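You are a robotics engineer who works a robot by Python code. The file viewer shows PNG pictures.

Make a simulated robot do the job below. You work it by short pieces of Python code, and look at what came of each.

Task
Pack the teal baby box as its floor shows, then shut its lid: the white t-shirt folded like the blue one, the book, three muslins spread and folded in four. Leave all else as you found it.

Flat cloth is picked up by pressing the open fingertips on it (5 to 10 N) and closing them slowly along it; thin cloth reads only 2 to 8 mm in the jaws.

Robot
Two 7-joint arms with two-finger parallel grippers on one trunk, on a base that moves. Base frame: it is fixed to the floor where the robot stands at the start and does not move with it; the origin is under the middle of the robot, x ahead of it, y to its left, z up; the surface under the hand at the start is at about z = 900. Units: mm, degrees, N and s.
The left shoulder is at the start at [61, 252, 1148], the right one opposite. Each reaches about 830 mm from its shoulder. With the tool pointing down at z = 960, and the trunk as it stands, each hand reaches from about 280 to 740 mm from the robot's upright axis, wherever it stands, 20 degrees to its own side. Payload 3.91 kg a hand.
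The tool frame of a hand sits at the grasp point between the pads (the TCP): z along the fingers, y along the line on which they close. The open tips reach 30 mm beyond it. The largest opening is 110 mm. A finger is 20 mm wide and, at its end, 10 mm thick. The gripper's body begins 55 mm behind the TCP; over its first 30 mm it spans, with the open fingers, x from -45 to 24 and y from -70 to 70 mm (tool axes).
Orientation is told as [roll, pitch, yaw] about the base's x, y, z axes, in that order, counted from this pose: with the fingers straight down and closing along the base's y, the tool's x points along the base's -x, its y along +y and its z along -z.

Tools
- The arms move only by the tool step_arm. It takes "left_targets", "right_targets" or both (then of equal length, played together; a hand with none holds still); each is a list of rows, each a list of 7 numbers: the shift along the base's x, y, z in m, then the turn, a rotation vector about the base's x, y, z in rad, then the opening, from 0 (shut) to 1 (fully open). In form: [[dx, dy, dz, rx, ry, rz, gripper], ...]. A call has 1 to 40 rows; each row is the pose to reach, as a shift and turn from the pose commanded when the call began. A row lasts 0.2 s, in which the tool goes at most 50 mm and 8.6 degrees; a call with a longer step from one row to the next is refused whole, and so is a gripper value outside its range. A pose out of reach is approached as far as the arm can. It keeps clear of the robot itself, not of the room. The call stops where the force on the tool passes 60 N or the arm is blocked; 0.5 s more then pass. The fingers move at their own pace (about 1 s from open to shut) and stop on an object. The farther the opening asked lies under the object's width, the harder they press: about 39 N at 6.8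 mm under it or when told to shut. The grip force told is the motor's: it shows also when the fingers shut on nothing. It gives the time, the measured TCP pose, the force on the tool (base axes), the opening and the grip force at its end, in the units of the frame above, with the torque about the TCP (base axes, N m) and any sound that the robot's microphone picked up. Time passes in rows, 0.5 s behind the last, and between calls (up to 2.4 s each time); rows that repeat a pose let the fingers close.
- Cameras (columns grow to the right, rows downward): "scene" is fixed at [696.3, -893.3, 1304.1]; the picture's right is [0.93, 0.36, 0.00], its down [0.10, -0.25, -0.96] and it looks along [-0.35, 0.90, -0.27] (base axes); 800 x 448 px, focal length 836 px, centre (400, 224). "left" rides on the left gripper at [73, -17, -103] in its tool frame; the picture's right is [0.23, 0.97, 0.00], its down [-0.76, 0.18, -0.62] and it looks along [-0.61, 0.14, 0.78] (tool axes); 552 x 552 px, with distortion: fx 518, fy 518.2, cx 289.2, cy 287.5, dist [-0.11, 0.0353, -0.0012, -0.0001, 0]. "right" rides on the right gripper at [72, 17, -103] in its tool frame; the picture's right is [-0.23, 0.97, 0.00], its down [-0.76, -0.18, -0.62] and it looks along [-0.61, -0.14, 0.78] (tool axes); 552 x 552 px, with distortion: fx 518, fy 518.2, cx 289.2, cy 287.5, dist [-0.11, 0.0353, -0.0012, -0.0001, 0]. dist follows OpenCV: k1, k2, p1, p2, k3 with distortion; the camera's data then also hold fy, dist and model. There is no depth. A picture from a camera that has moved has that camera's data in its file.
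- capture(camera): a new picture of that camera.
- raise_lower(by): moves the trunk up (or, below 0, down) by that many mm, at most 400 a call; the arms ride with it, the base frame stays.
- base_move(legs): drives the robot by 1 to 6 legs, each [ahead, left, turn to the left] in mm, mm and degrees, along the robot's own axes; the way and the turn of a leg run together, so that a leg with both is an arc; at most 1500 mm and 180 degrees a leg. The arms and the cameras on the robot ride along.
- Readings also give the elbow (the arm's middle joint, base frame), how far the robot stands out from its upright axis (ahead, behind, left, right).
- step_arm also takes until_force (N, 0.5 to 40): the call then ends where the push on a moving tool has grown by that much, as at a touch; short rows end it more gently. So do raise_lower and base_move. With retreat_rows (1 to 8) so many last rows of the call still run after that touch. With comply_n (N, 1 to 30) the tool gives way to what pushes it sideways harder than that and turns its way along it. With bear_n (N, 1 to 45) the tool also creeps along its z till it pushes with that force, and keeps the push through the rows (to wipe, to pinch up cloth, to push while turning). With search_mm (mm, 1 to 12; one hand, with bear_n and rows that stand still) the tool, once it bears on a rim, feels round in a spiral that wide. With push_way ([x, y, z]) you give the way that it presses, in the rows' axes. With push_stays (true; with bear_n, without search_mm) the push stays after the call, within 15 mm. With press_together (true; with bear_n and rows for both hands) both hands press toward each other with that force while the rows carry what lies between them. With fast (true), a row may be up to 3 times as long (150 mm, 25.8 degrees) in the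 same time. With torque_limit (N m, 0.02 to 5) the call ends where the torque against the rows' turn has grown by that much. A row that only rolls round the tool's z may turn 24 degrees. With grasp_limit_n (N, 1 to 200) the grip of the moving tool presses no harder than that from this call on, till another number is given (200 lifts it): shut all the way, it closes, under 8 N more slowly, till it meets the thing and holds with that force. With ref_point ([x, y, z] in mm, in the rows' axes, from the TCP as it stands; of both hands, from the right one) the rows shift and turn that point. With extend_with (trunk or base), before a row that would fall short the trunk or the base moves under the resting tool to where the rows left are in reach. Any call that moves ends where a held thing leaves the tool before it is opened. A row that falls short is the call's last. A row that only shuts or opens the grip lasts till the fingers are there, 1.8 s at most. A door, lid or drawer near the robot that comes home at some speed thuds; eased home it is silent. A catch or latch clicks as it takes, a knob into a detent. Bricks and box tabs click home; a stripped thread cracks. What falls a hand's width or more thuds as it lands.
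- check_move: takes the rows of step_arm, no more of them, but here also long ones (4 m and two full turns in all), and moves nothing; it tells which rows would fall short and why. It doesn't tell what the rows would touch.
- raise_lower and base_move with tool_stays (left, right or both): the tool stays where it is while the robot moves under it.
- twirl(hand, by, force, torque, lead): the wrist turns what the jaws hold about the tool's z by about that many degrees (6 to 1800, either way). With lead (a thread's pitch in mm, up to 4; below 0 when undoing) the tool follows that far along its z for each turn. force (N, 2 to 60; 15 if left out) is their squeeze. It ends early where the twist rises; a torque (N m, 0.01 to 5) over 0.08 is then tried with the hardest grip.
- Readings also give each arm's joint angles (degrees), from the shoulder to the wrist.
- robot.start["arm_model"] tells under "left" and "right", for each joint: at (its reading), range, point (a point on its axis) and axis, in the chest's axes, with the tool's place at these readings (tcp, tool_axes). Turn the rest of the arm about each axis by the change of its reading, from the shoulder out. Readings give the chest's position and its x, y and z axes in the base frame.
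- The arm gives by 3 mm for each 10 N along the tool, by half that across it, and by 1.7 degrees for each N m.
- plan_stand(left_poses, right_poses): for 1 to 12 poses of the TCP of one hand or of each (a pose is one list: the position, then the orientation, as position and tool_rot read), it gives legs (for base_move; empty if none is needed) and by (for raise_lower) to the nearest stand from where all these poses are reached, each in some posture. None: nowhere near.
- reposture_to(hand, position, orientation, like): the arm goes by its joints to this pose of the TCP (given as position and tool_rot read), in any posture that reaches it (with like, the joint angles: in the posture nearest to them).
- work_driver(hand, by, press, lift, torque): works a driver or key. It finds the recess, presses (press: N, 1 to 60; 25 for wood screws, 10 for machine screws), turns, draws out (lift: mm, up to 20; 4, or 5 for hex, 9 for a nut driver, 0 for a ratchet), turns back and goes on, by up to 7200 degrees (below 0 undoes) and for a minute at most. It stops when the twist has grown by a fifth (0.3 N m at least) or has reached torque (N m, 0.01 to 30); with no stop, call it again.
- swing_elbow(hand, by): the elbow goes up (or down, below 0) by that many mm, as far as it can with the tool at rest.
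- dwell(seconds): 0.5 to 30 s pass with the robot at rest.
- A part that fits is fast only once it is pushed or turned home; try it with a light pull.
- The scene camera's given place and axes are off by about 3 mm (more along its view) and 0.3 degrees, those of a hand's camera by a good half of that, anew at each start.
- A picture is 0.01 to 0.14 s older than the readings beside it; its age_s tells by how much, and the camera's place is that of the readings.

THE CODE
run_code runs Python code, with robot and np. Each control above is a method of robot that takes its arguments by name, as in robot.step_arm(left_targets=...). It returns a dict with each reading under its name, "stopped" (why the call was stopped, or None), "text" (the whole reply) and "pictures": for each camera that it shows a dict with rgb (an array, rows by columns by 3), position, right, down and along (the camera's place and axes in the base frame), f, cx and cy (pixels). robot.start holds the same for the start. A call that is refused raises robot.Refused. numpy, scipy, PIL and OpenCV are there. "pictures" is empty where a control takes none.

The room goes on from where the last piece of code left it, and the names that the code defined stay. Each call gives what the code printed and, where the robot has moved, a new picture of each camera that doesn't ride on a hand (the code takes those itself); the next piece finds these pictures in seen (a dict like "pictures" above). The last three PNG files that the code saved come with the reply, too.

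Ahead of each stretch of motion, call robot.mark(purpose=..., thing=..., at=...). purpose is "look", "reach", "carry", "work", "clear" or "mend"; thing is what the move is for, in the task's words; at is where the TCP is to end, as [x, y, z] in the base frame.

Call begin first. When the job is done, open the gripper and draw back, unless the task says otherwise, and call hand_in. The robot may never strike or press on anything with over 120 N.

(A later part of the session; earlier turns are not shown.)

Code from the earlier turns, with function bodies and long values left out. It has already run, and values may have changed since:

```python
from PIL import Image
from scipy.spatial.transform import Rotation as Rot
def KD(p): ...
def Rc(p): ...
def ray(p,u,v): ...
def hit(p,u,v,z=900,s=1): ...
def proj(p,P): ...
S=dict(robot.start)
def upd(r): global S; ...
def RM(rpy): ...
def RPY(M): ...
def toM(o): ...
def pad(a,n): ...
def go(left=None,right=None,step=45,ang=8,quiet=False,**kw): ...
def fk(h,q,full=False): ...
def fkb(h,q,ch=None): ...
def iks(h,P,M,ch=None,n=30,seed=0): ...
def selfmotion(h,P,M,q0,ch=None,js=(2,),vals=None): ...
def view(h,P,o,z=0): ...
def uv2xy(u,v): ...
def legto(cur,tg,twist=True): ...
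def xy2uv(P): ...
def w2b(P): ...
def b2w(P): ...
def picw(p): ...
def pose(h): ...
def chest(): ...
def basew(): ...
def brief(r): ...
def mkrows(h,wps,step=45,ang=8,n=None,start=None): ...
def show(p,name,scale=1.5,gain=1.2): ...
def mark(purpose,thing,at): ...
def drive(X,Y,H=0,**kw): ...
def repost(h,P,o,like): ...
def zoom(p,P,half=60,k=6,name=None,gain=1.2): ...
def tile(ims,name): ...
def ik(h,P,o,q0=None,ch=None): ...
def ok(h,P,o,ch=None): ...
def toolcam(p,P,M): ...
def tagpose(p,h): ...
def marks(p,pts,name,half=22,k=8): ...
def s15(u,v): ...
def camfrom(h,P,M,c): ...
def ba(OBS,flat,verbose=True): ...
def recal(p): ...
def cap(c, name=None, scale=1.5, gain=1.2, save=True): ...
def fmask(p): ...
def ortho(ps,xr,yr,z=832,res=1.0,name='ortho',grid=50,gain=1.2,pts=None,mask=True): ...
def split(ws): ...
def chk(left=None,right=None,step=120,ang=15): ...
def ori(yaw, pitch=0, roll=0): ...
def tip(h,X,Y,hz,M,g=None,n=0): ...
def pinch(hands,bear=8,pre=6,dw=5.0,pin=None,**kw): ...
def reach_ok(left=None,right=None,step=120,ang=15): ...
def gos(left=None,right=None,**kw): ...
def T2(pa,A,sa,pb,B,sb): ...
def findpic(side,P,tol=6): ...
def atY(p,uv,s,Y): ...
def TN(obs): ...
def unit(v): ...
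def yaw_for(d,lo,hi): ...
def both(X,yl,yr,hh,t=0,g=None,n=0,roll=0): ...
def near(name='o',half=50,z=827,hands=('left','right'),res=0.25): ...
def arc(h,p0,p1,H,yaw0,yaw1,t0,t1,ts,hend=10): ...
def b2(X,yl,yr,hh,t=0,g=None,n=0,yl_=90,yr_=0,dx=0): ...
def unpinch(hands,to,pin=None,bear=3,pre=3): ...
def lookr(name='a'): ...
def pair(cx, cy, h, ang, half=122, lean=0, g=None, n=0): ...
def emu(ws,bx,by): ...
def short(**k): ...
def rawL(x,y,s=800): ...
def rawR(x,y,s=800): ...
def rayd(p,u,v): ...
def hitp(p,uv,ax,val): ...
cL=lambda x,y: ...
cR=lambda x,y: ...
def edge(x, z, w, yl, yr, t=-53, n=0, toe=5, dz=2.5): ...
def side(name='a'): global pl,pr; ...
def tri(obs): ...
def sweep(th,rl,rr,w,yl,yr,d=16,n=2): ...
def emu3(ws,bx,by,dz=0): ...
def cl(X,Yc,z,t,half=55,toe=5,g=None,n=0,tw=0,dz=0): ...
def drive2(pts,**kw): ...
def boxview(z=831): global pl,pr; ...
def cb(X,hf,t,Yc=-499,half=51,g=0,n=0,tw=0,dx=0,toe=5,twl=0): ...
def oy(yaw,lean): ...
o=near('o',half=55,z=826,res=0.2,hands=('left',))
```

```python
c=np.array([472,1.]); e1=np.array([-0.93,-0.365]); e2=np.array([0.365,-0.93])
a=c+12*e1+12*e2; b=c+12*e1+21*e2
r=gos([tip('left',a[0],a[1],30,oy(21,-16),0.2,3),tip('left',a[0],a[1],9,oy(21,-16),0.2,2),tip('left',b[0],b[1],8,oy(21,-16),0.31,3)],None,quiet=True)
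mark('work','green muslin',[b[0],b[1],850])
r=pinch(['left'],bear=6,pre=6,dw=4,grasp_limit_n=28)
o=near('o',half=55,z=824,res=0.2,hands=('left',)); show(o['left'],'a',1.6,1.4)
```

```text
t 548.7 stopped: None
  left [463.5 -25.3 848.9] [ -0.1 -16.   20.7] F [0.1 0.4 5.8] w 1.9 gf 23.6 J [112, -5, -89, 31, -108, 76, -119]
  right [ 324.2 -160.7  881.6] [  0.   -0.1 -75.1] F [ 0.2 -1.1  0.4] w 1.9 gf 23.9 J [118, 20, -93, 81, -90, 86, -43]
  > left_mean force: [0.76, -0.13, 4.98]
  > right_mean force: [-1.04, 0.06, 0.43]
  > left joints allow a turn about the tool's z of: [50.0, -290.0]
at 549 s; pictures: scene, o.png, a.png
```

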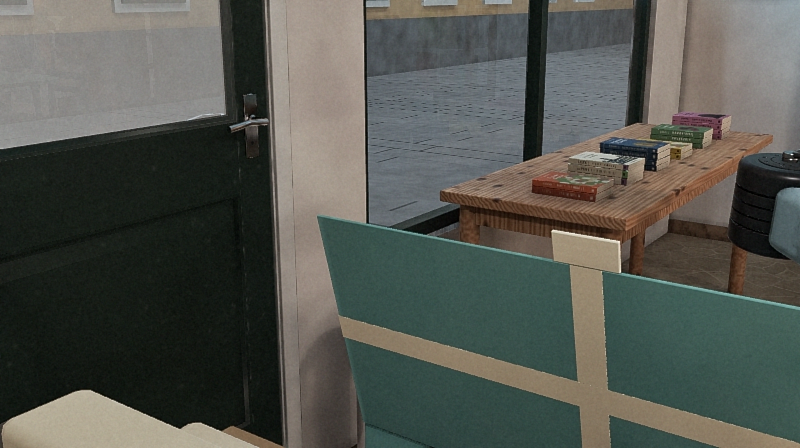

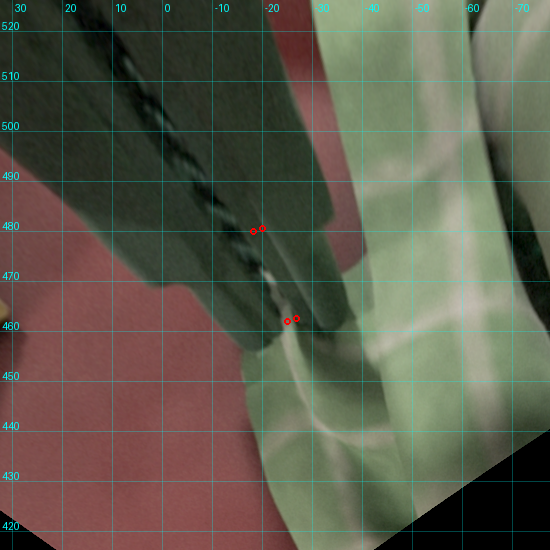

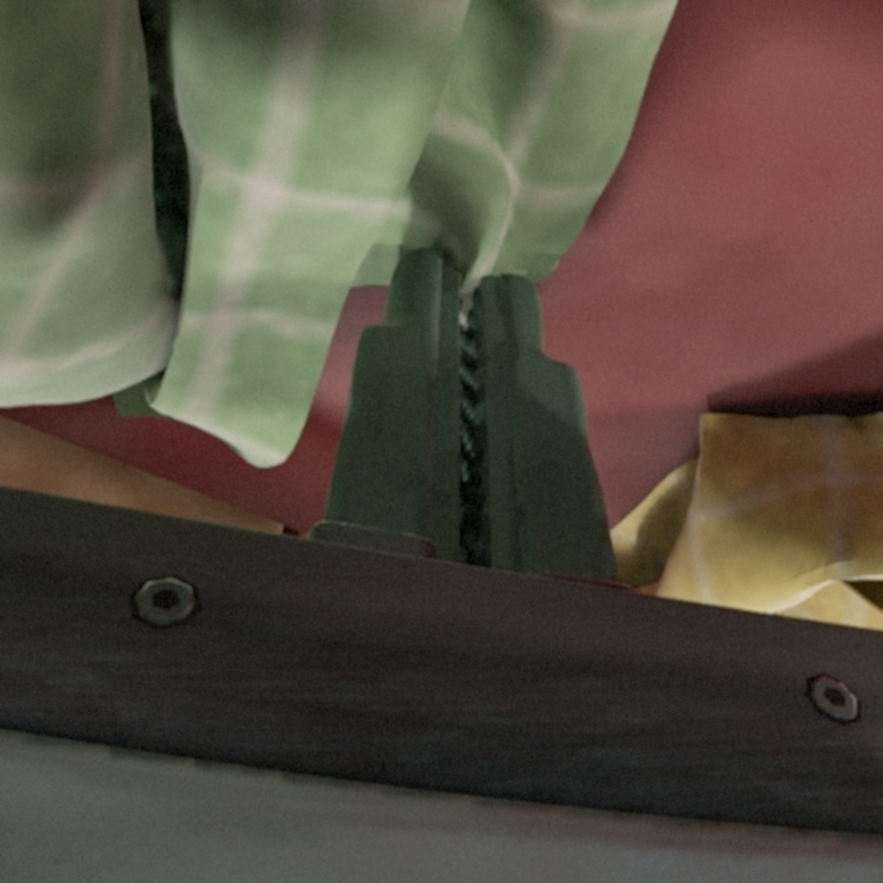

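```python
mark('work','green muslin',[200,-45,1140])
L=[tip('left',440,0,45,oy(35,-14),0),tip('left',375,45,115,oy(60,-8),0),tip('left',300,65,190,ori(82,-4),0),tip('left',200,65,280,ori(90,-4),0)]
R=[tip('right',322,-158,50,ori(-77),0),tip('right',315,-155,115,ori(-82),0),tip('right',285,-152,190,ori(-88,-4),0),tip('right',200,-152,280,ori(-90,-4),0)]
L=[w[:3]+(4,) for w in L]; R=[w[:3]+(4,) for w in R]
r=gos(L,R,quiet=True)
r=go([tip('left',200,82,280,ori(90,-4),0)],[tip('right',200,-169,280,ori(-90,-4),0)],step=3,until_force=0.9)
pl=cap('left',save=False); pr=cap('right',save=False)
tile([Image.fromarray(pl['rgb']).resize((750,750)),Image.fromarray(pr['rgb']).resize((750,750))],'a')
```

```text
t 554.4 stopped: stopped in row 5 (right hand): the force on the tool changed by as much as was asked; the commanded pose now lies on the row's line, as far along as the tool got
  left [ 197.5   75.3 1126.6] [-3.9  0.3 90.1] F [ 0.4 -0.9 -0.2] w 1.9 gf 23.8 J [144, 36, -81, 107, -67, 103, -15]
  right [ 197.9 -161.4 1133.1] [  3.9  -0.1 -89.8] F [0.2 0.1 0.5] w 1.9 gf 24.2 J [145, 26, -82, 101, -66, 102, -11]
  > left joints allow a turn about the tool's z of: [160.0, -190.0]
  > right joints allow a turn about the tool's z of: [190.0, -160.0]
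  > stopped in row 5 (right hand): the force on the tool changed by as much as was asked; the commanded pose now lies on the row's line, as far along as the tool got
at 556 s; pictures: scene, a.png
```

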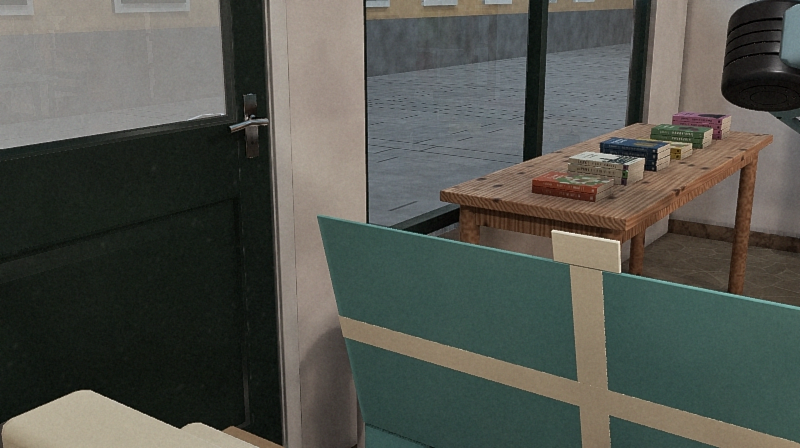

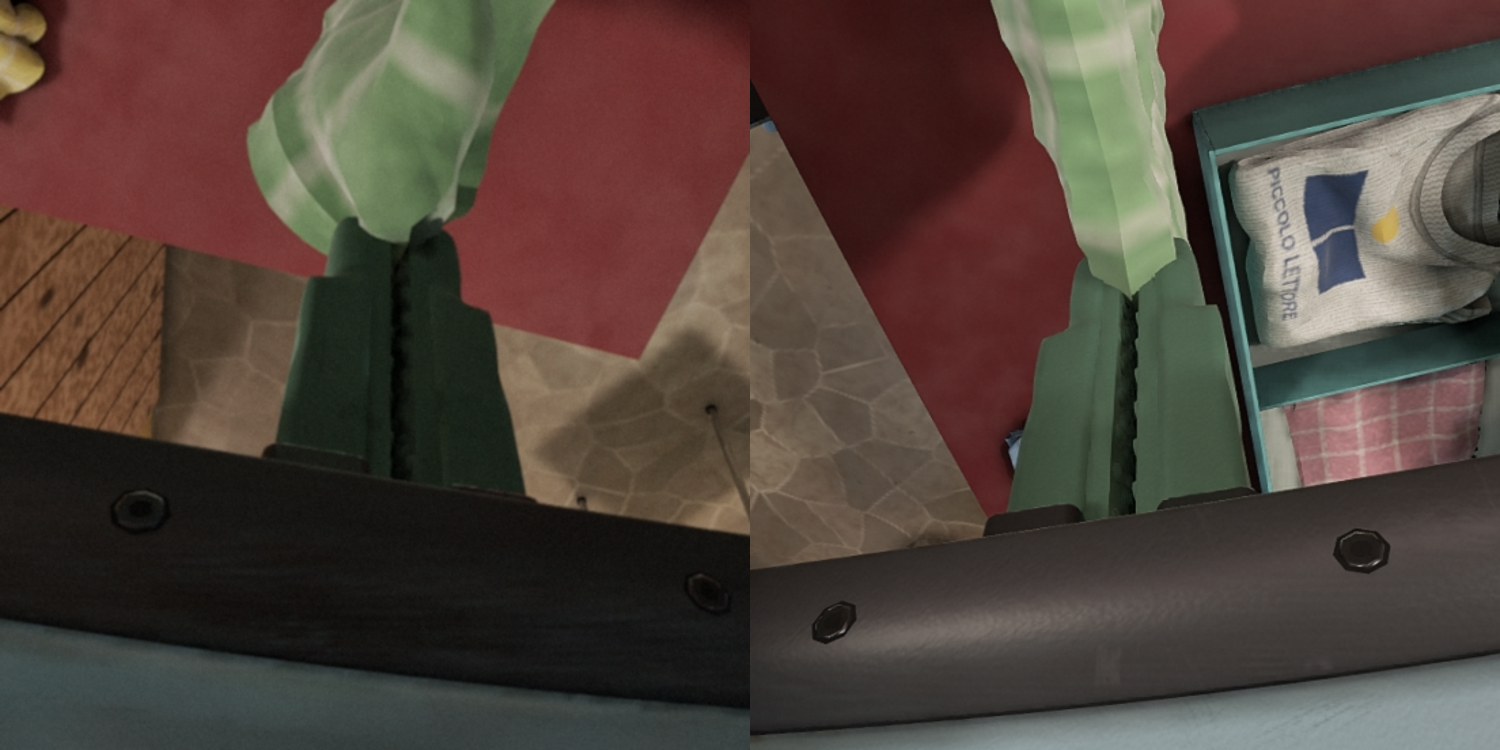

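```python
mark('work','green muslin',[300,30,860])
drive(-345,5)
hy=(pose('left')[0][1]-pose('right')[0][1])/2-0.7; Yc=25
yl,yr=Yc+hy,Yc-hy; print(hy)
ws=[both(X,yl,yr,h,t,0) for X,h,t in [(10,275,3),(-28,262,8),(-30,212,8),(40,190,6),(115,148,5),(190,94,6),(258,44,10),(302,12,14)]]
print(short(**split(ws)))
tail=[both(318,yl,yr,40,10,0.3),pair(170,30,100,45),pair(160,30,5,90)]
print(short(**split([ws[3],ws[-1]]+tail)))
```

```text
base [-3.439e+02  6.300e+00 -2.000e-01] [490.0, 300.0, 490.0, 440.0] None
117.34381679603176
right: row 8 (row 8: the arm is stretched; short by 10.0 mm and 1.0 degrees
right: row 4, 5 (row 4: the arm is stretched; short by 11.0 mm and 0.0 degrees
at 559 s; pictures: scene
```

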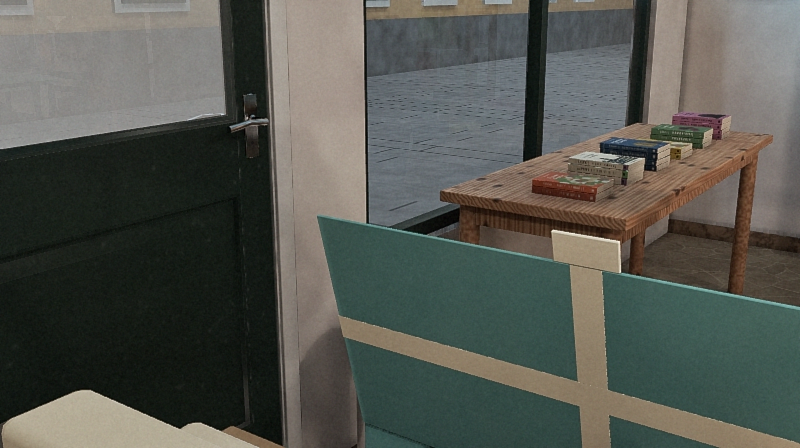

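```python
ws=[both(X,yl,yr,h,t,0) for X,h,t in [(10,275,3),(-28,258,8),(-30,205,8),(35,185,6),(105,143,5),(175,90,6),(232,42,10),(266,11,16)]]
tail=[both(280,yl,yr,40,10,0.3),pair(170,30,100,45),pair(168,30,5,90)]
print(short(**split(ws)),short(**split([ws[3],ws[-1]]+tail)))
r=gos(**split(ws),step=26)
o=near('o',half=70,z=827,res=0.27)
```

```text
OK OK
t 567.5 stopped: None
  left [274.2 141.7 857.7] [15.9  0.1 89.8] F [0.6 0.2 0.1] w 1.9 gf 23.7 J [115, 10, -95, 43, -79, 96, -56]
  right [274.6 -92.7 863.5] [-15.9   0.1 -90.1] F [-0.4 -0.7  1.2] w 1.9 gf 24.0 J [116, 3, -96, 37, -78, 96, -56]
  > left joints allow a turn about the tool's z of: [110.0, -230.0]
  > right joints allow a turn about the tool's z of: [230.0, -110.0]
at 568 s; pictures: scene, o.png
```

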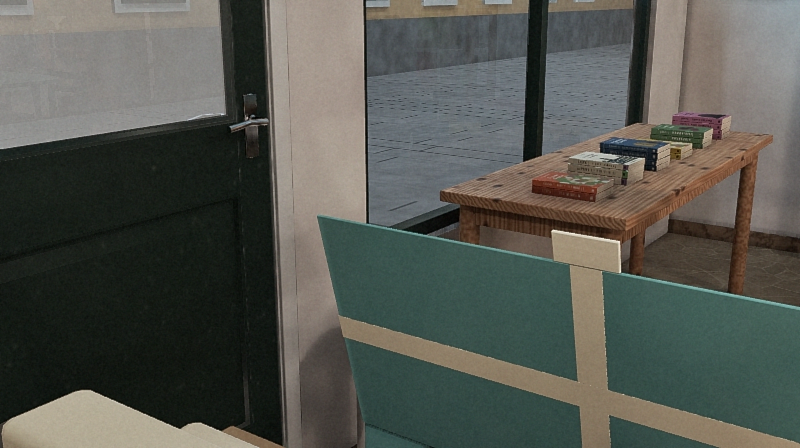

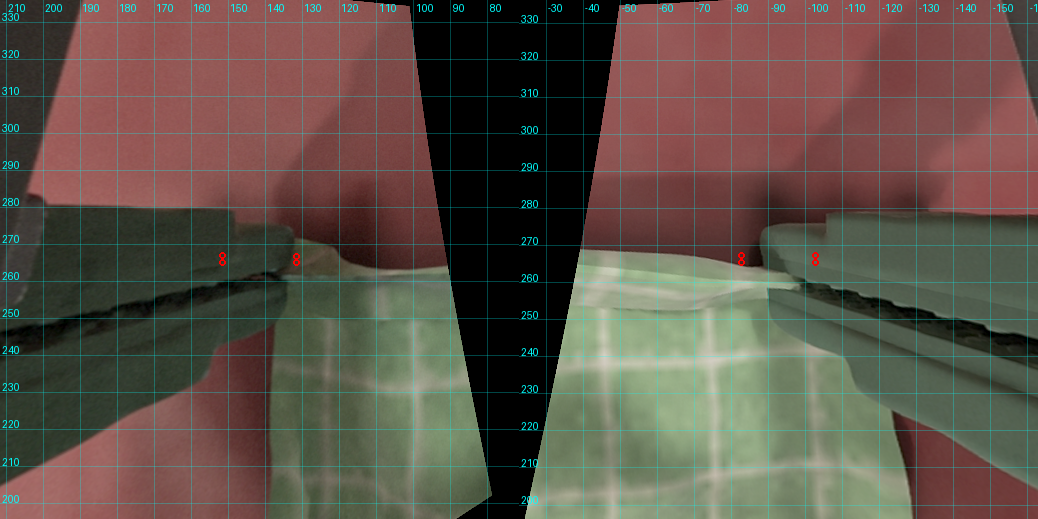

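```python
mark('clear','green muslin',[300,25,880])
rel=[both(267,yl,yr,12,15,0.14,2),both(282,yl,yr,13,9,0.14,2),both(300,yl,yr,16,3,0.15,2),both(306,yl,yr,50,-3,0.25,1)]
r=gos(**split(rel),quiet=True)
mark('reach','green muslin',[165,28,1050])
L=[tip('left',260,150,150,ori(135,-3),0.38),tip('left',215,120,240,ori(172,3),0.38)]
R=[tip('right',200,-80,150,ori(-40,-3),0.38),tip('right',75,-60,240,ori(8,0),0.38)]
r=gos(L,R)
pl=cap('left',save=False); pr=cap('right',save=False)
tile([ortho([pl],(-10,350),(-160,200),z=823,res=0.55,name=None,grid=25),ortho([pr],(-10,350),(-160,200),z=828,res=0.55,name=None,grid=25)],'o')
```

```text
t 573.2 stopped: None
  left [ 216.5  119.8 1088.3] [  0.7  -3.1 171.9] F [0.4 0.3 0. ] w 42.9 gf 0.1 J [139, 20, -91, 73, -70, 102, 46]
  right [  75.3  -60.1 1093.7] [-0.1 -0.2  8.2] F [ 0.3 -0.9  0.2] w 42.2 gf 0.0 J [139, 24, -80, 105, -68, 101, -103]
  > left joints allow a turn about the tool's z of: [220.0, -130.0]
  > right joints allow a turn about the tool's z of: [290.0, -70.0]
at 573 s; pictures: scene, o.png
```

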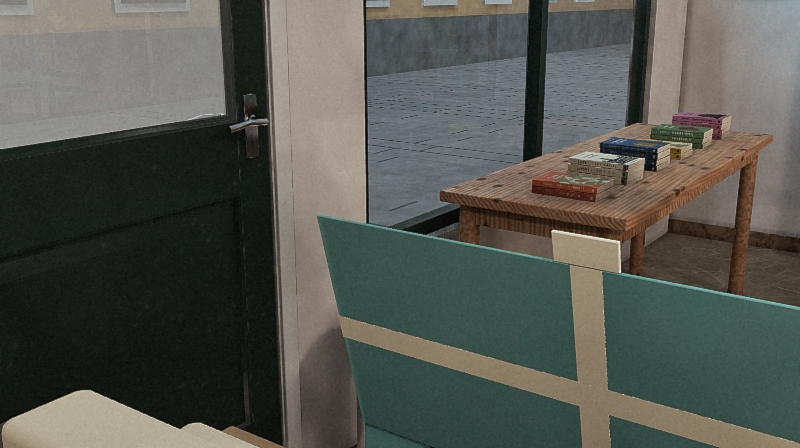

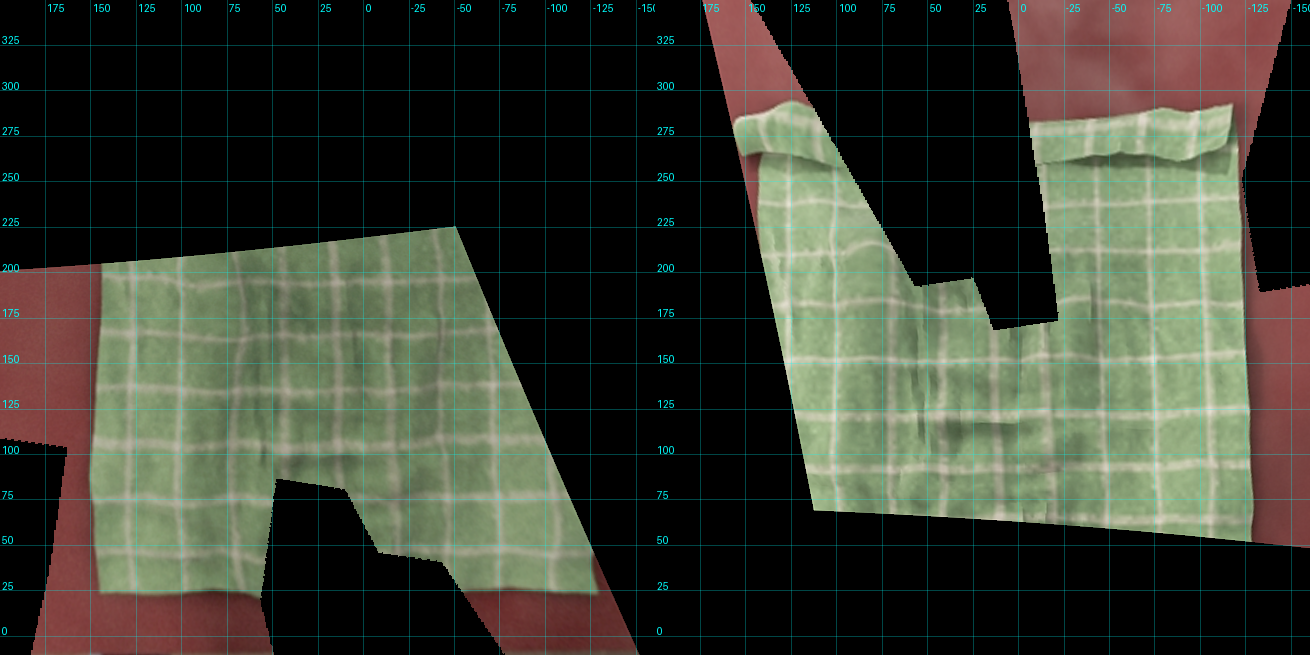

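```python
im=Image.fromarray(pr['rgb']).rotate(180).crop((0,200,552,500)).resize((1656,900),Image.BICUBIC); im.save('a.png')
```

```text
at 573 s; pictures: a.png
```

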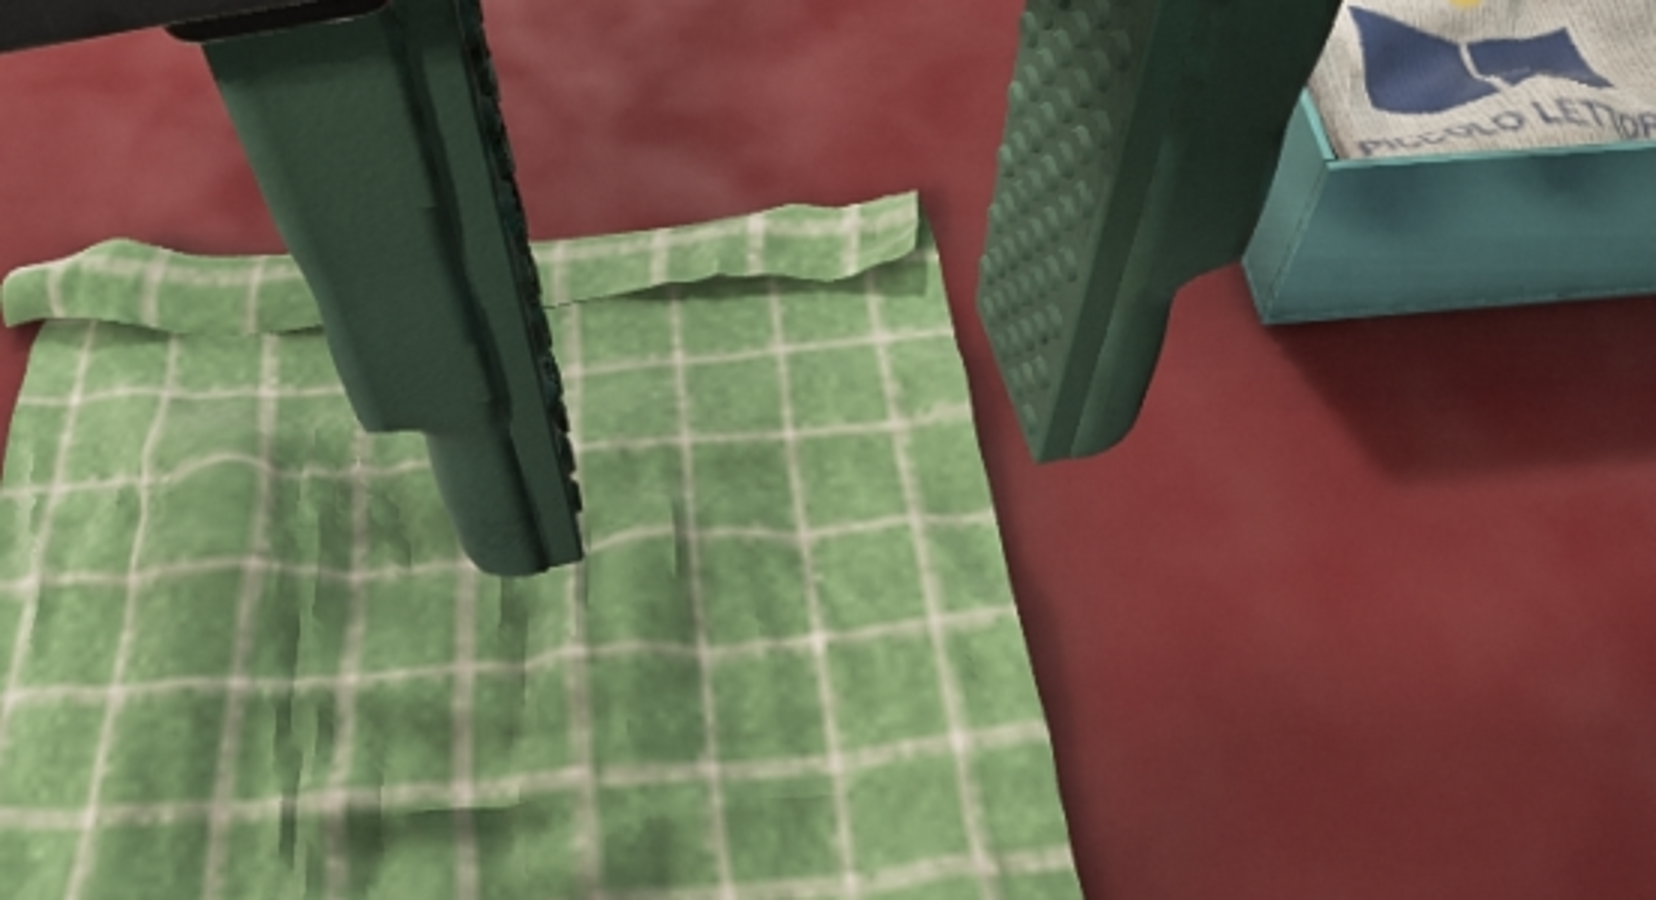

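```python
mark('mend','green muslin',[305,14,865])
def bb(X,h,n=0,t=0): return tip('left',X,96,h,ori(180,t),0.55,n),tip('right',X,-68,h,ori(0,t),0.55,n)
ws=[bb(222,60,t=-2),bb(234,4,t=-4),bb(260,3.5,3,t=-5),bb(285,3.5,3,t=-6),bb(308,6,3,t=-8),bb(305,70,t=-8)]
print(short(**split(ws)))
r=gos(**split(ws),step=35,quiet=True)
mark('reach','green muslin',[160,14,1000])
r=gos([tip('left',190,105,150,ori(180,0),0.38)],[tip('right',215,-45,190,ori(5,-4),0.38)])
pl=cap('left',save=False); pr=cap('right',save=False)
tile([ortho([pl],(-10,350),(-160,200),z=823,res=0.55,name=None,grid=25),ortho([pr],(-10,350),(-160,200),z=828,res=0.55,name=None,grid=25)],'o')
im=Image.fromarray(pr['rgb']).rotate(180).crop((0,252,552,552)).resize((1380,750),Image.BICUBIC); im.save('a.png')
```

```text
OK
t 579.6 stopped: None
  left [190.4 104.9 997.3] [  0.   -0.2 179.9] F [ 0.7  0.3 -0.1] w 42.2 gf 0.1 J [134, 24, -96, 89, -76, 90, 63]
  right [ 212.   -44.8 1044.1] [-0.4 -4.1  4.7] F [ 0.4 -0.8  0.2] w 41.4 gf 0.0 J [133, 15, -87, 78, -82, 97, -120]
  > left joints allow a turn about the tool's z of: [230.0, -110.0]
  > right joints allow a turn about the tool's z of: [320.0, -50.0]
at 580 s; pictures: scene, o.png, a.png
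```

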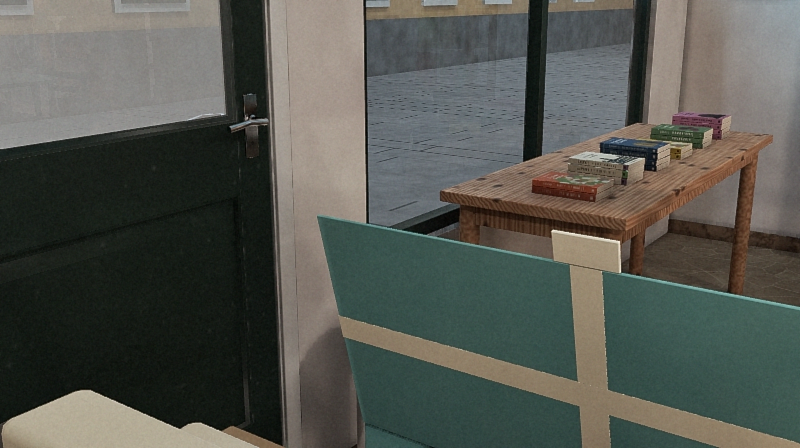

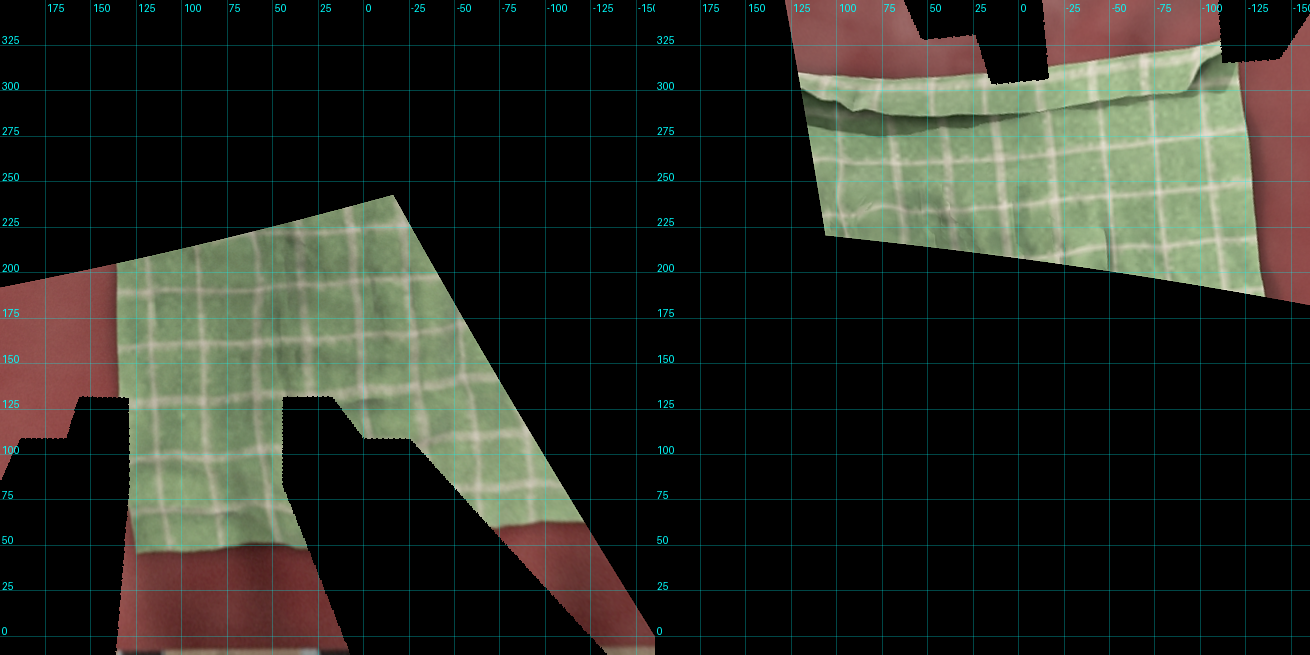

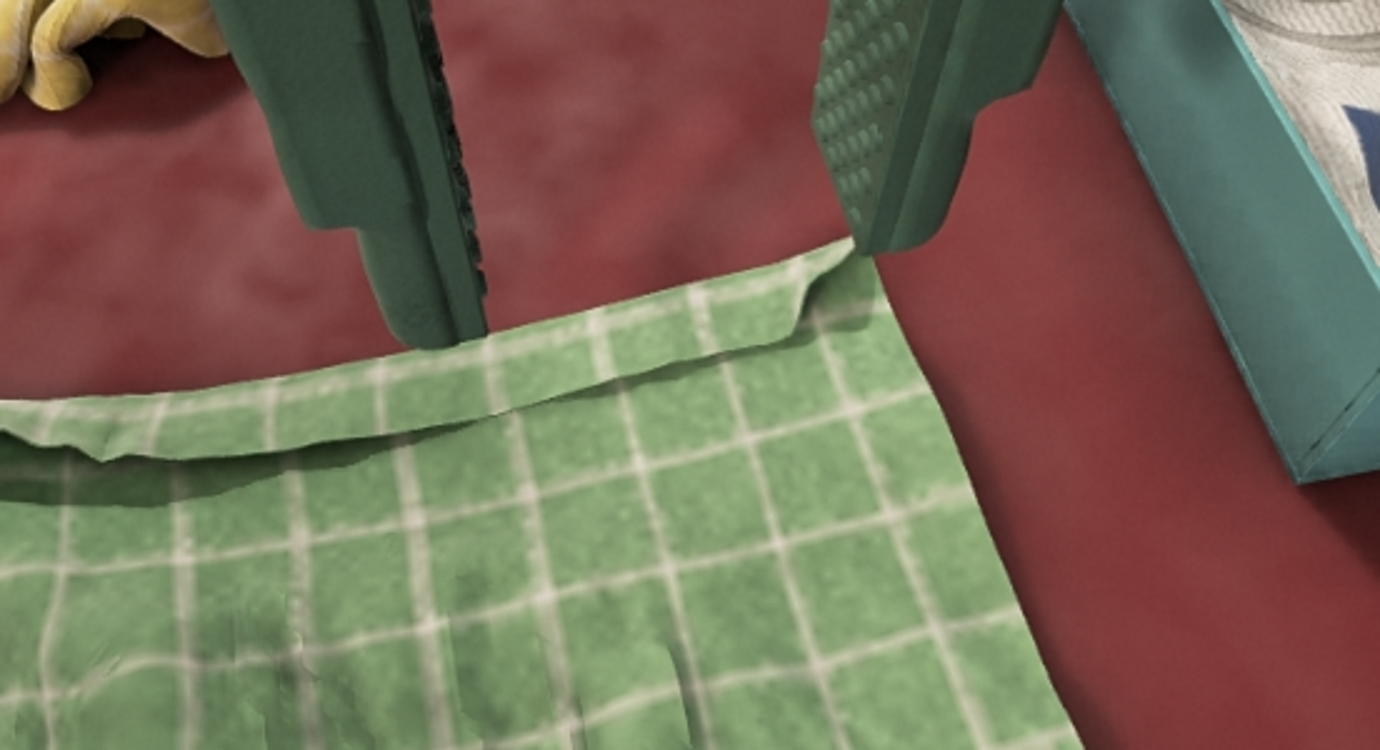

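```python
mark('mend','green muslin',[305,10,900])
drive(-300,6)
r=gos([tip('left',270,135,100,ori(120,-10),0.27),tip('left',292,132,55,ori(93,-12),0.27)],[tip('right',290,-90,110,ori(-50,-10),0.27),tip('right',308,-100,55,ori(-84,-12),0.27)])
o=near('o',half=55,z=830,res=0.2)
tile([Image.fromarray(o['left']['rgb']).resize((800,800),Image.BICUBIC),Image.fromarray(o['right']['rgb']).resize((800,800),Image.BICUBIC)],'a')
```

```text
base [-3.028e+02  4.700e+00  2.000e-01] [640.0, 300.0, 430.0, 380.0] None
t 583.8 stopped: None
  left [284.3 132.1 903.1] [-11.8   0.6  92.6] F [0.3 0.4 0.1] w 30.0 gf 0.0 J [125, 27, -100, 90, -95, 76, -23]
  right [300.8 -99.7 908.8] [ 11.9  -1.4 -84.2] F [ 0.2 -1.   0.4] w 31.4 gf 0.2 J [122, 23, -95, 84, -97, 80, -34]
  > left joints allow a turn about the tool's z of: [140.0, -190.0]
  > right joints allow a turn about the tool's z of: [210.0, -130.0]
at 584 s; pictures: scene, o.png, a.png
```

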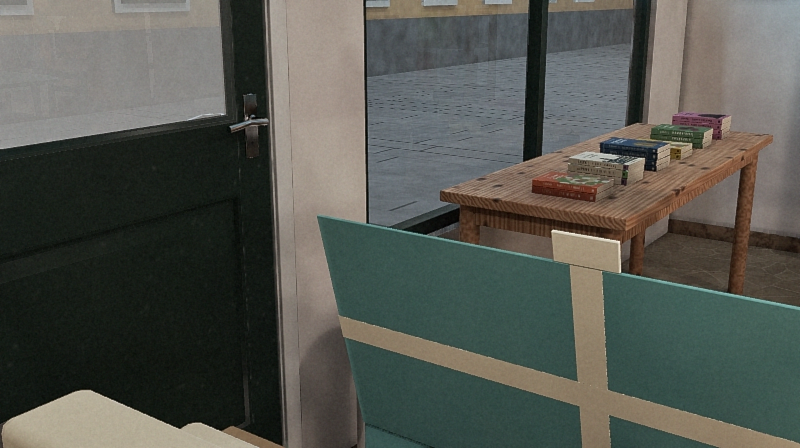

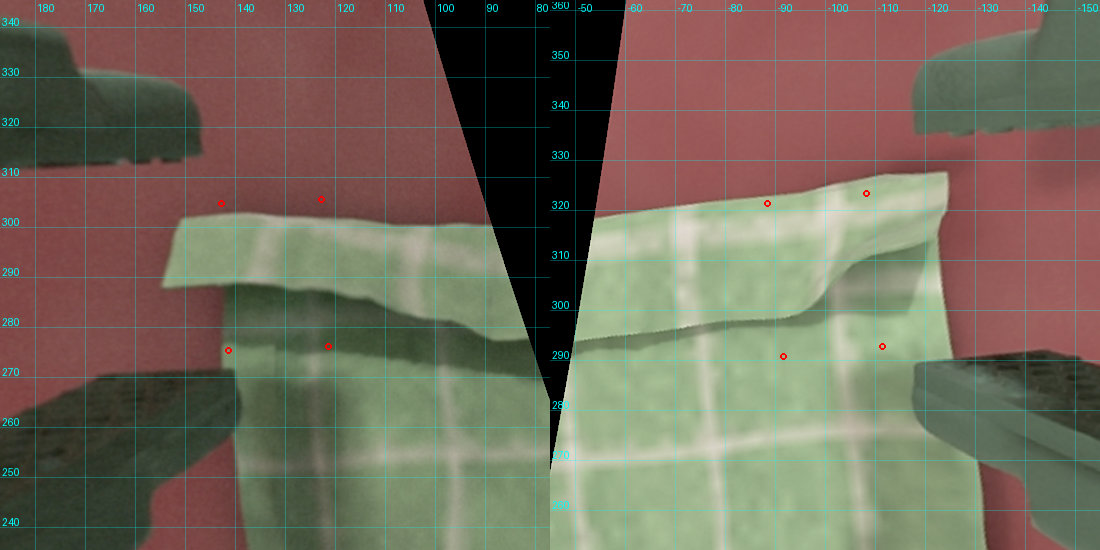

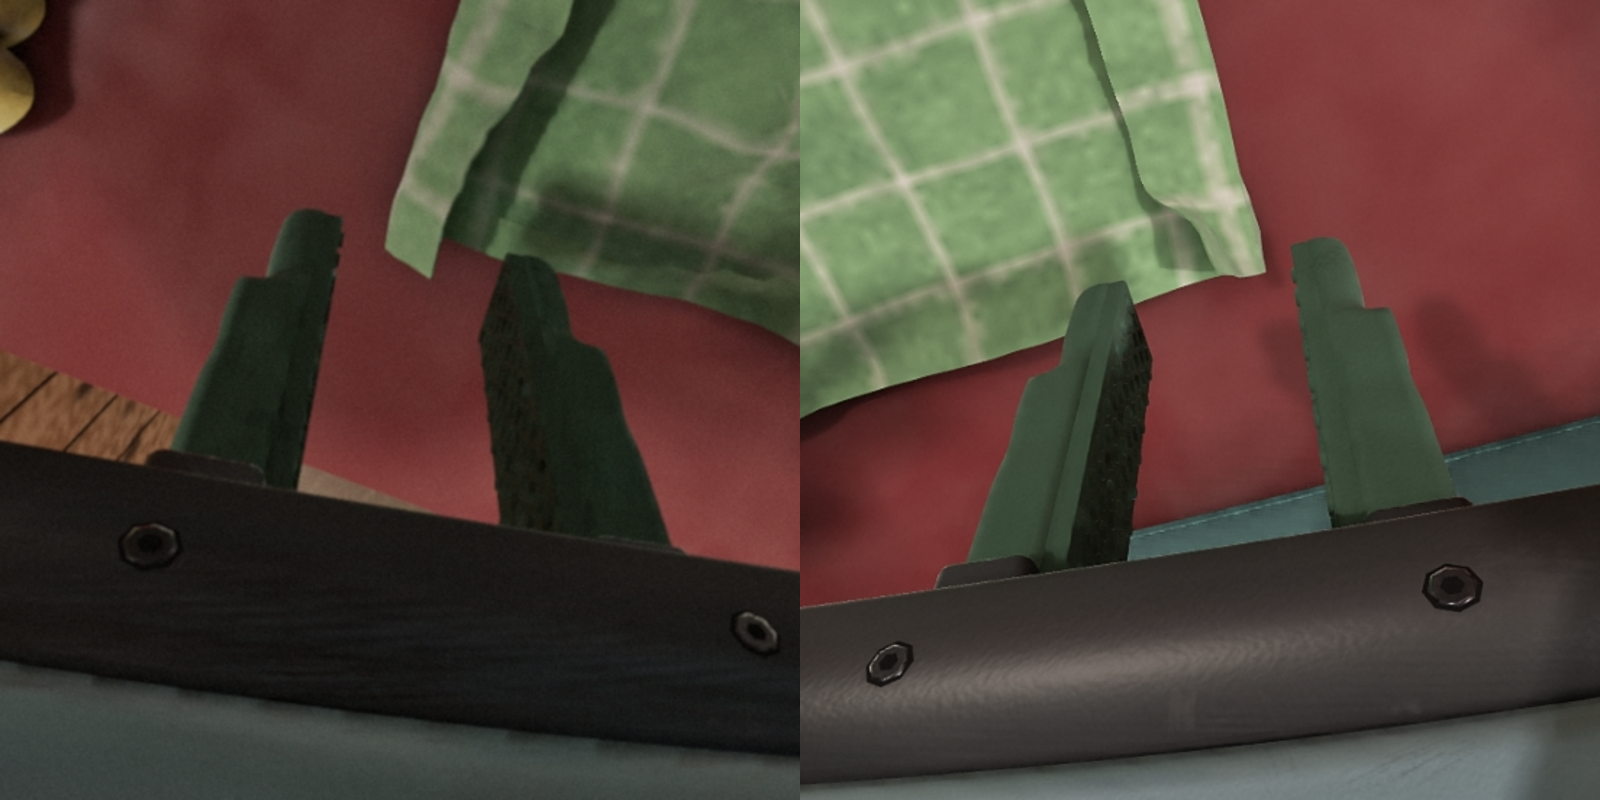

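```python
L=[tip('left',286,131,25,ori(91,-14),0.3,2),tip('left',287,131,9,ori(91,-14),0.3,2),tip('left',290,131,8,ori(91,-14),0.2,2),tip('left',293,131,8,ori(91,-14),0.12,2),tip('left',295,131,8,ori(91,-14),0,2),tip('left',295,131,8,ori(91,-14),0,2)]
R=[tip('right',313,-116,25,ori(-82,-16),0.3,2),tip('right',314,-116,9,ori(-82,-16),0.3,2),tip('right',317,-116,7,ori(-82,-16),0.2,2),tip('right',320,-116,6,ori(-82,-16),0.12,2),tip('right',322,-116,5,ori(-82,-16),0,2),tip('right',322,-116,5,ori(-82,-16),0,2)]
r=gos(L,R,grasp_limit_n=20)
o=near('o',half=55,z=830,res=0.2)
tile([Image.fromarray(o['left']['rgb']).resize((800,800),Image.BICUBIC),Image.fromarray(o['right']['rgb']).resize((800,800),Image.BICUBIC)],'a')
```

```text
t 586.6 stopped: None
  left [287.4 131.2 855.3] [-14.1   0.3  91.3] F [0.  0.3 0.2] w 1.9 gf 19.5 J [121, 27, -103, 90, -101, 71, -22]
  right [ 313.5 -115.7  858.2] [ 15.9  -2.  -82.3] F [ 0.2 -0.7  1.8] w 1.9 gf 19.9 J [117, 25, -97, 84, -105, 73, -35]
  > left_mean force: [0.24, -0.33, 0.16]
  > right_mean force: [-0.92, -0.09, 1.78]
  > left joints allow a turn about the tool's z of: [150.0, -200.0]
  > right joints allow a turn about the tool's z of: [240.0, -130.0]
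at 587 s; pictures: scene, o.png, a.png
```

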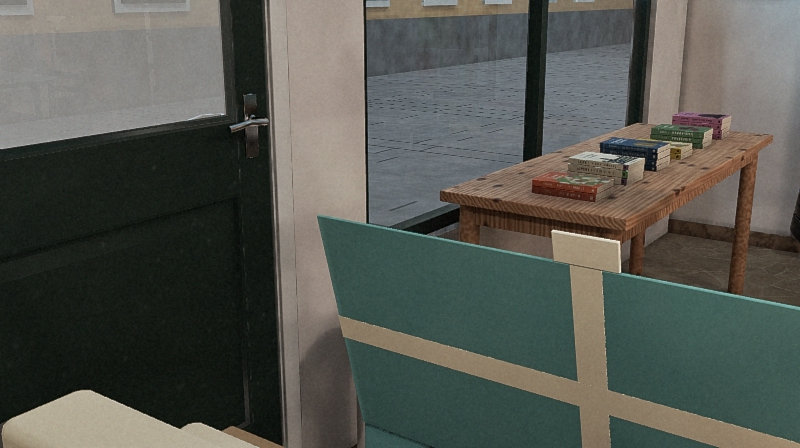

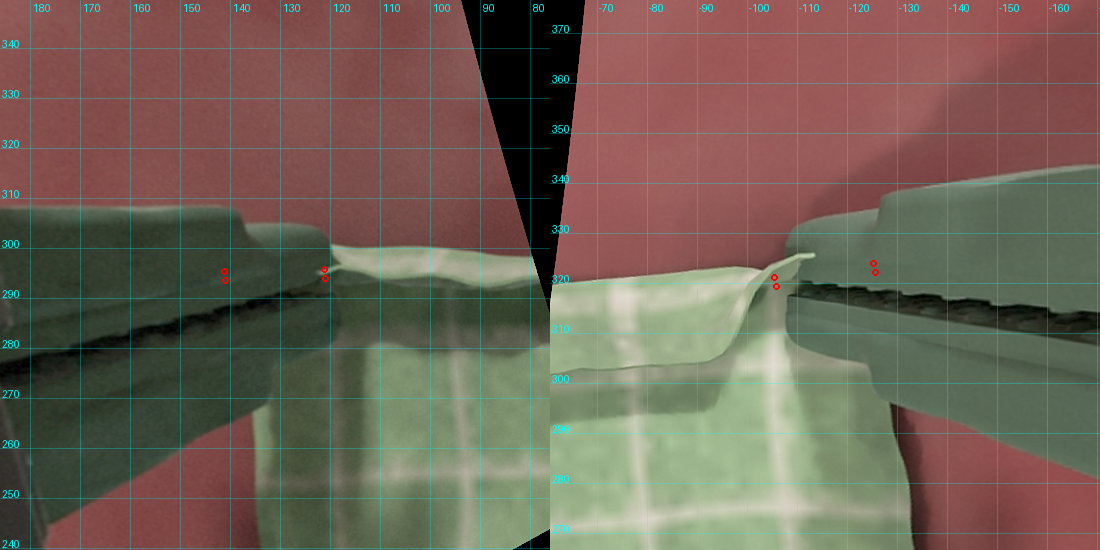

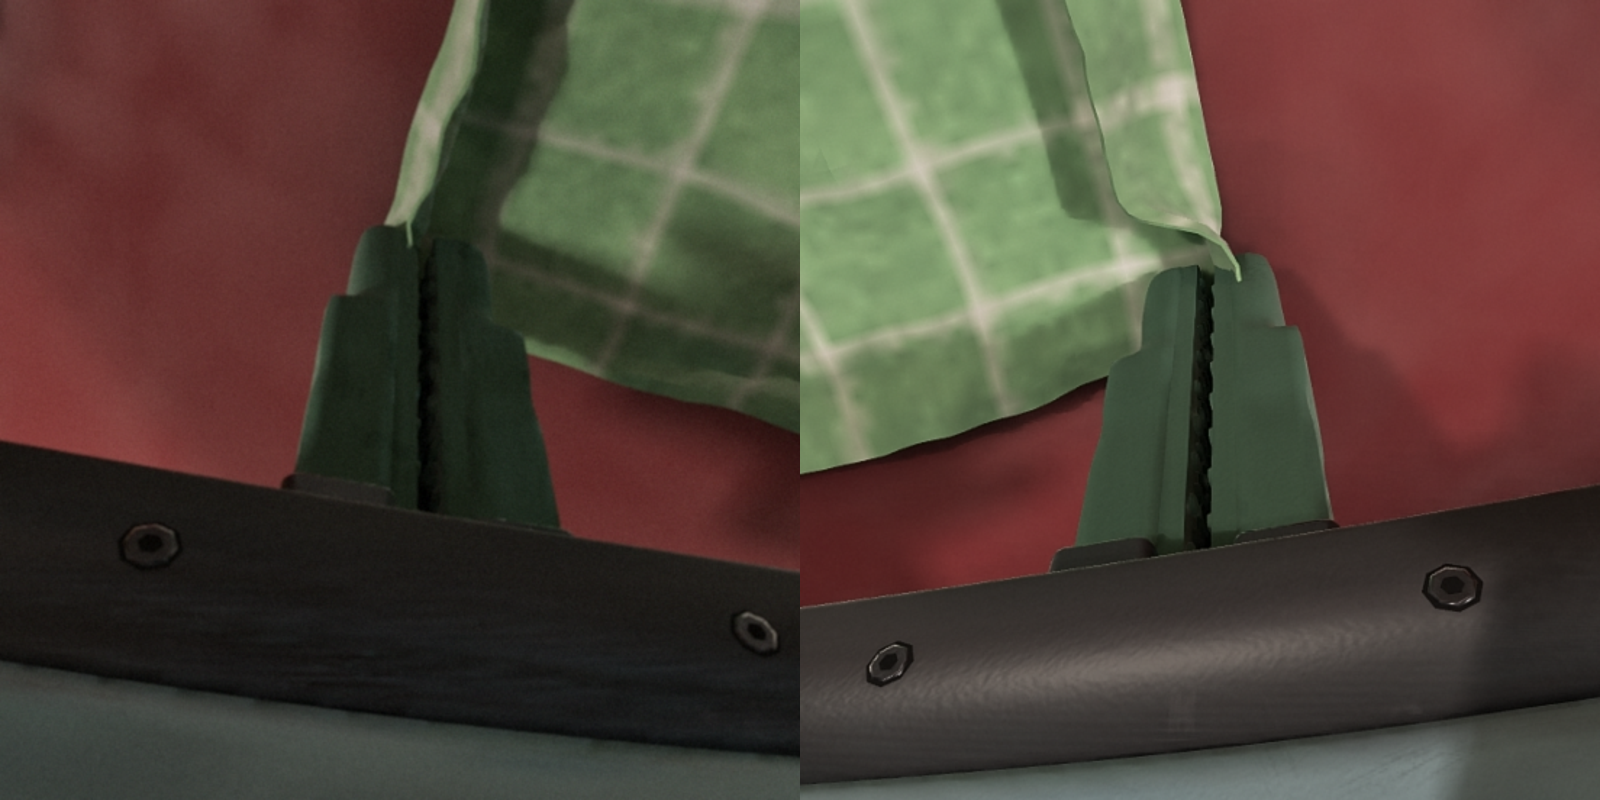

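```python
mark('mend','green muslin',[320,8,870])
r=gos([tip('left',290,131,45,ori(92,0),0)],[tip('right',306,-116,45,ori(-86,0),0)],step=15,quiet=True)
r=go([tip('left',289.5,141,45,ori(92,0),0)],[tip('right',306.5,-126,45,ori(-86,0),0)],step=2.5,until_force=0.7)
yl,yr=pose('left')[0][1]-0.5,pose('right')[0][1]+0.5
L=[tip('left',300,yl,28,ori(93,9),0),tip('left',312,yl,10,ori(93,18),0)]
R=[tip('right',315,yr,28,ori(-87,9),0),tip('right',326,yr,10,ori(-87,18),0)]
print(short(left=L,right=R))
r=gos(L,R,step=12)
o=near('o',half=55,z=828,res=0.2)
```

```text
t 589.6 stopped: stopped in row 3 (right hand): the force on the tool changed by as much as was asked; the commanded pose now lies on the row's line, as far along as the tool got
  left [290.3 134.7 892.5] [-0.1 -0.1 91.8] F [ 0.3  0.2 -0.2] w 1.9 gf 20.7 J [122, 23, -98, 77, -85, 83, -34]
  right [ 306.7 -119.3  899.1] [  0.    0.  -85.9] F [ 0.3 -0.7  0.3] w 1.9 gf 19.7 J [120, 21, -93, 71, -88, 87, -43]
  > left joints allow a turn about the tool's z of: [130.0, -210.0]
  > right joints allow a turn about the tool's z of: [210.0, -120.0]
  > stopped in row 3 (right hand): the force on the tool changed by as much as was asked; the commanded pose now lies on the row's line, as far along as the tool got
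OK
t 591.6 stopped: None
  left [321.1 134.1 856.8] [17.9 -0.9 93.2] F [ 0.5 -0.2  0.1] w 1.9 gf 20.1 J [115, 5, -98, 35, -76, 97, -57]
  right [ 334.6 -118.6  862.1] [-17.7   0.6 -87.2] F [ 0.3 -0.7  0.7] w 1.9 gf 20.1 J [114, -2, -93, 19, -81, 100, -70]
  > left joints allow a turn about the tool's z of: [110.0, -230.0]
  > right joints allow a turn about the tool's z of: [250.0, -100.0]
at 592 s; pictures: scene, o.png
```

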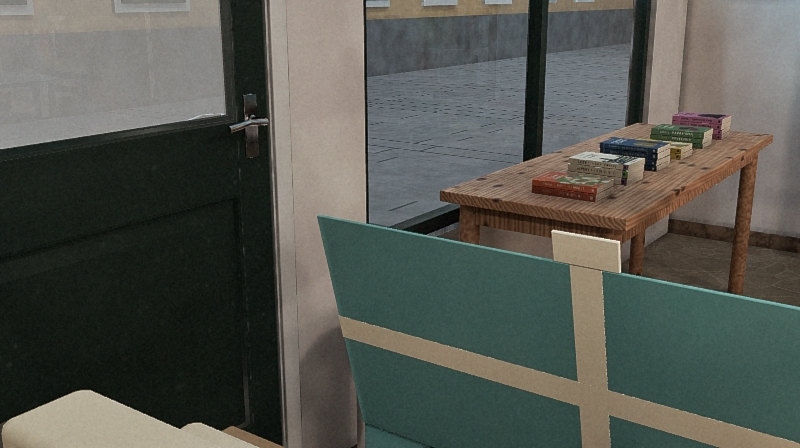

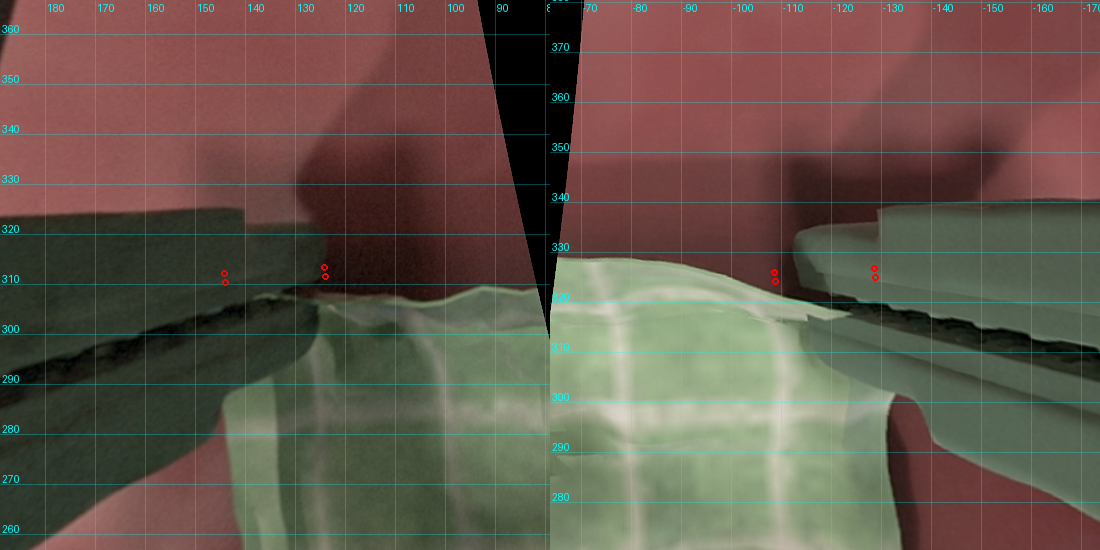

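```python
mark('clear','green muslin',[340,8,880])
L=[tip('left',314,yl,10,ori(93,16),0.16,2),tip('left',336,yl,9,ori(93,5),0.16,3),tip('left',340,yl,45,ori(93,-2),0.25,1)]
R=[tip('right',328,yr,10,ori(-87,16),0.16,2),tip('right',349,yr,9,ori(-87,3),0.16,3),tip('right',352,yr,45,ori(-87,-4),0.25,1)]
r=gos(L,R,quiet=True)
mark('reach','green muslin',[190,5,1020])
r=gos([tip('left',260,120,130,ori(135,0),0.38),tip('left',150,80,170,ori(180,0),0.38)],[tip('right',300,-80,130,ori(-40,-3),0.38),tip('right',240,-45,210,ori(5,-3),0.38)])
pl=cap('left',save=False); pr=cap('right',save=False)
tile([ortho([pl],(-10,370),(-170,190),z=823,res=0.55,name=None,grid=25),ortho([pr],(-10,370),(-170,190),z=828,res=0.55,name=None,grid=25)],'o')
im=Image.fromarray(pr['rgb']).rotate(180).crop((0,252,552,552)).resize((1380,750),Image.BICUBIC); im.save('a.png')
```

```text
t 597.2 stopped: None
  left [ 150.    78.8 1017.9] [  0.   0. 180.] F [0.2 0.3 0. ] w 42.5 gf 0.0 J [141, 25, -97, 105, -70, 87, 78]
  right [ 238.8  -45.4 1063.5] [-0.3 -3.   5.1] F [ 0.2 -0.9  0.4] w 42.5 gf 0.1 J [134, 16, -84, 81, -80, 100, -118]
  > left joints allow a turn about the tool's z of: [250.0, -110.0]
  > right joints allow a turn about the tool's z of: [310.0, -50.0]
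at 597 s; pictures: scene, o.png, a.png
```

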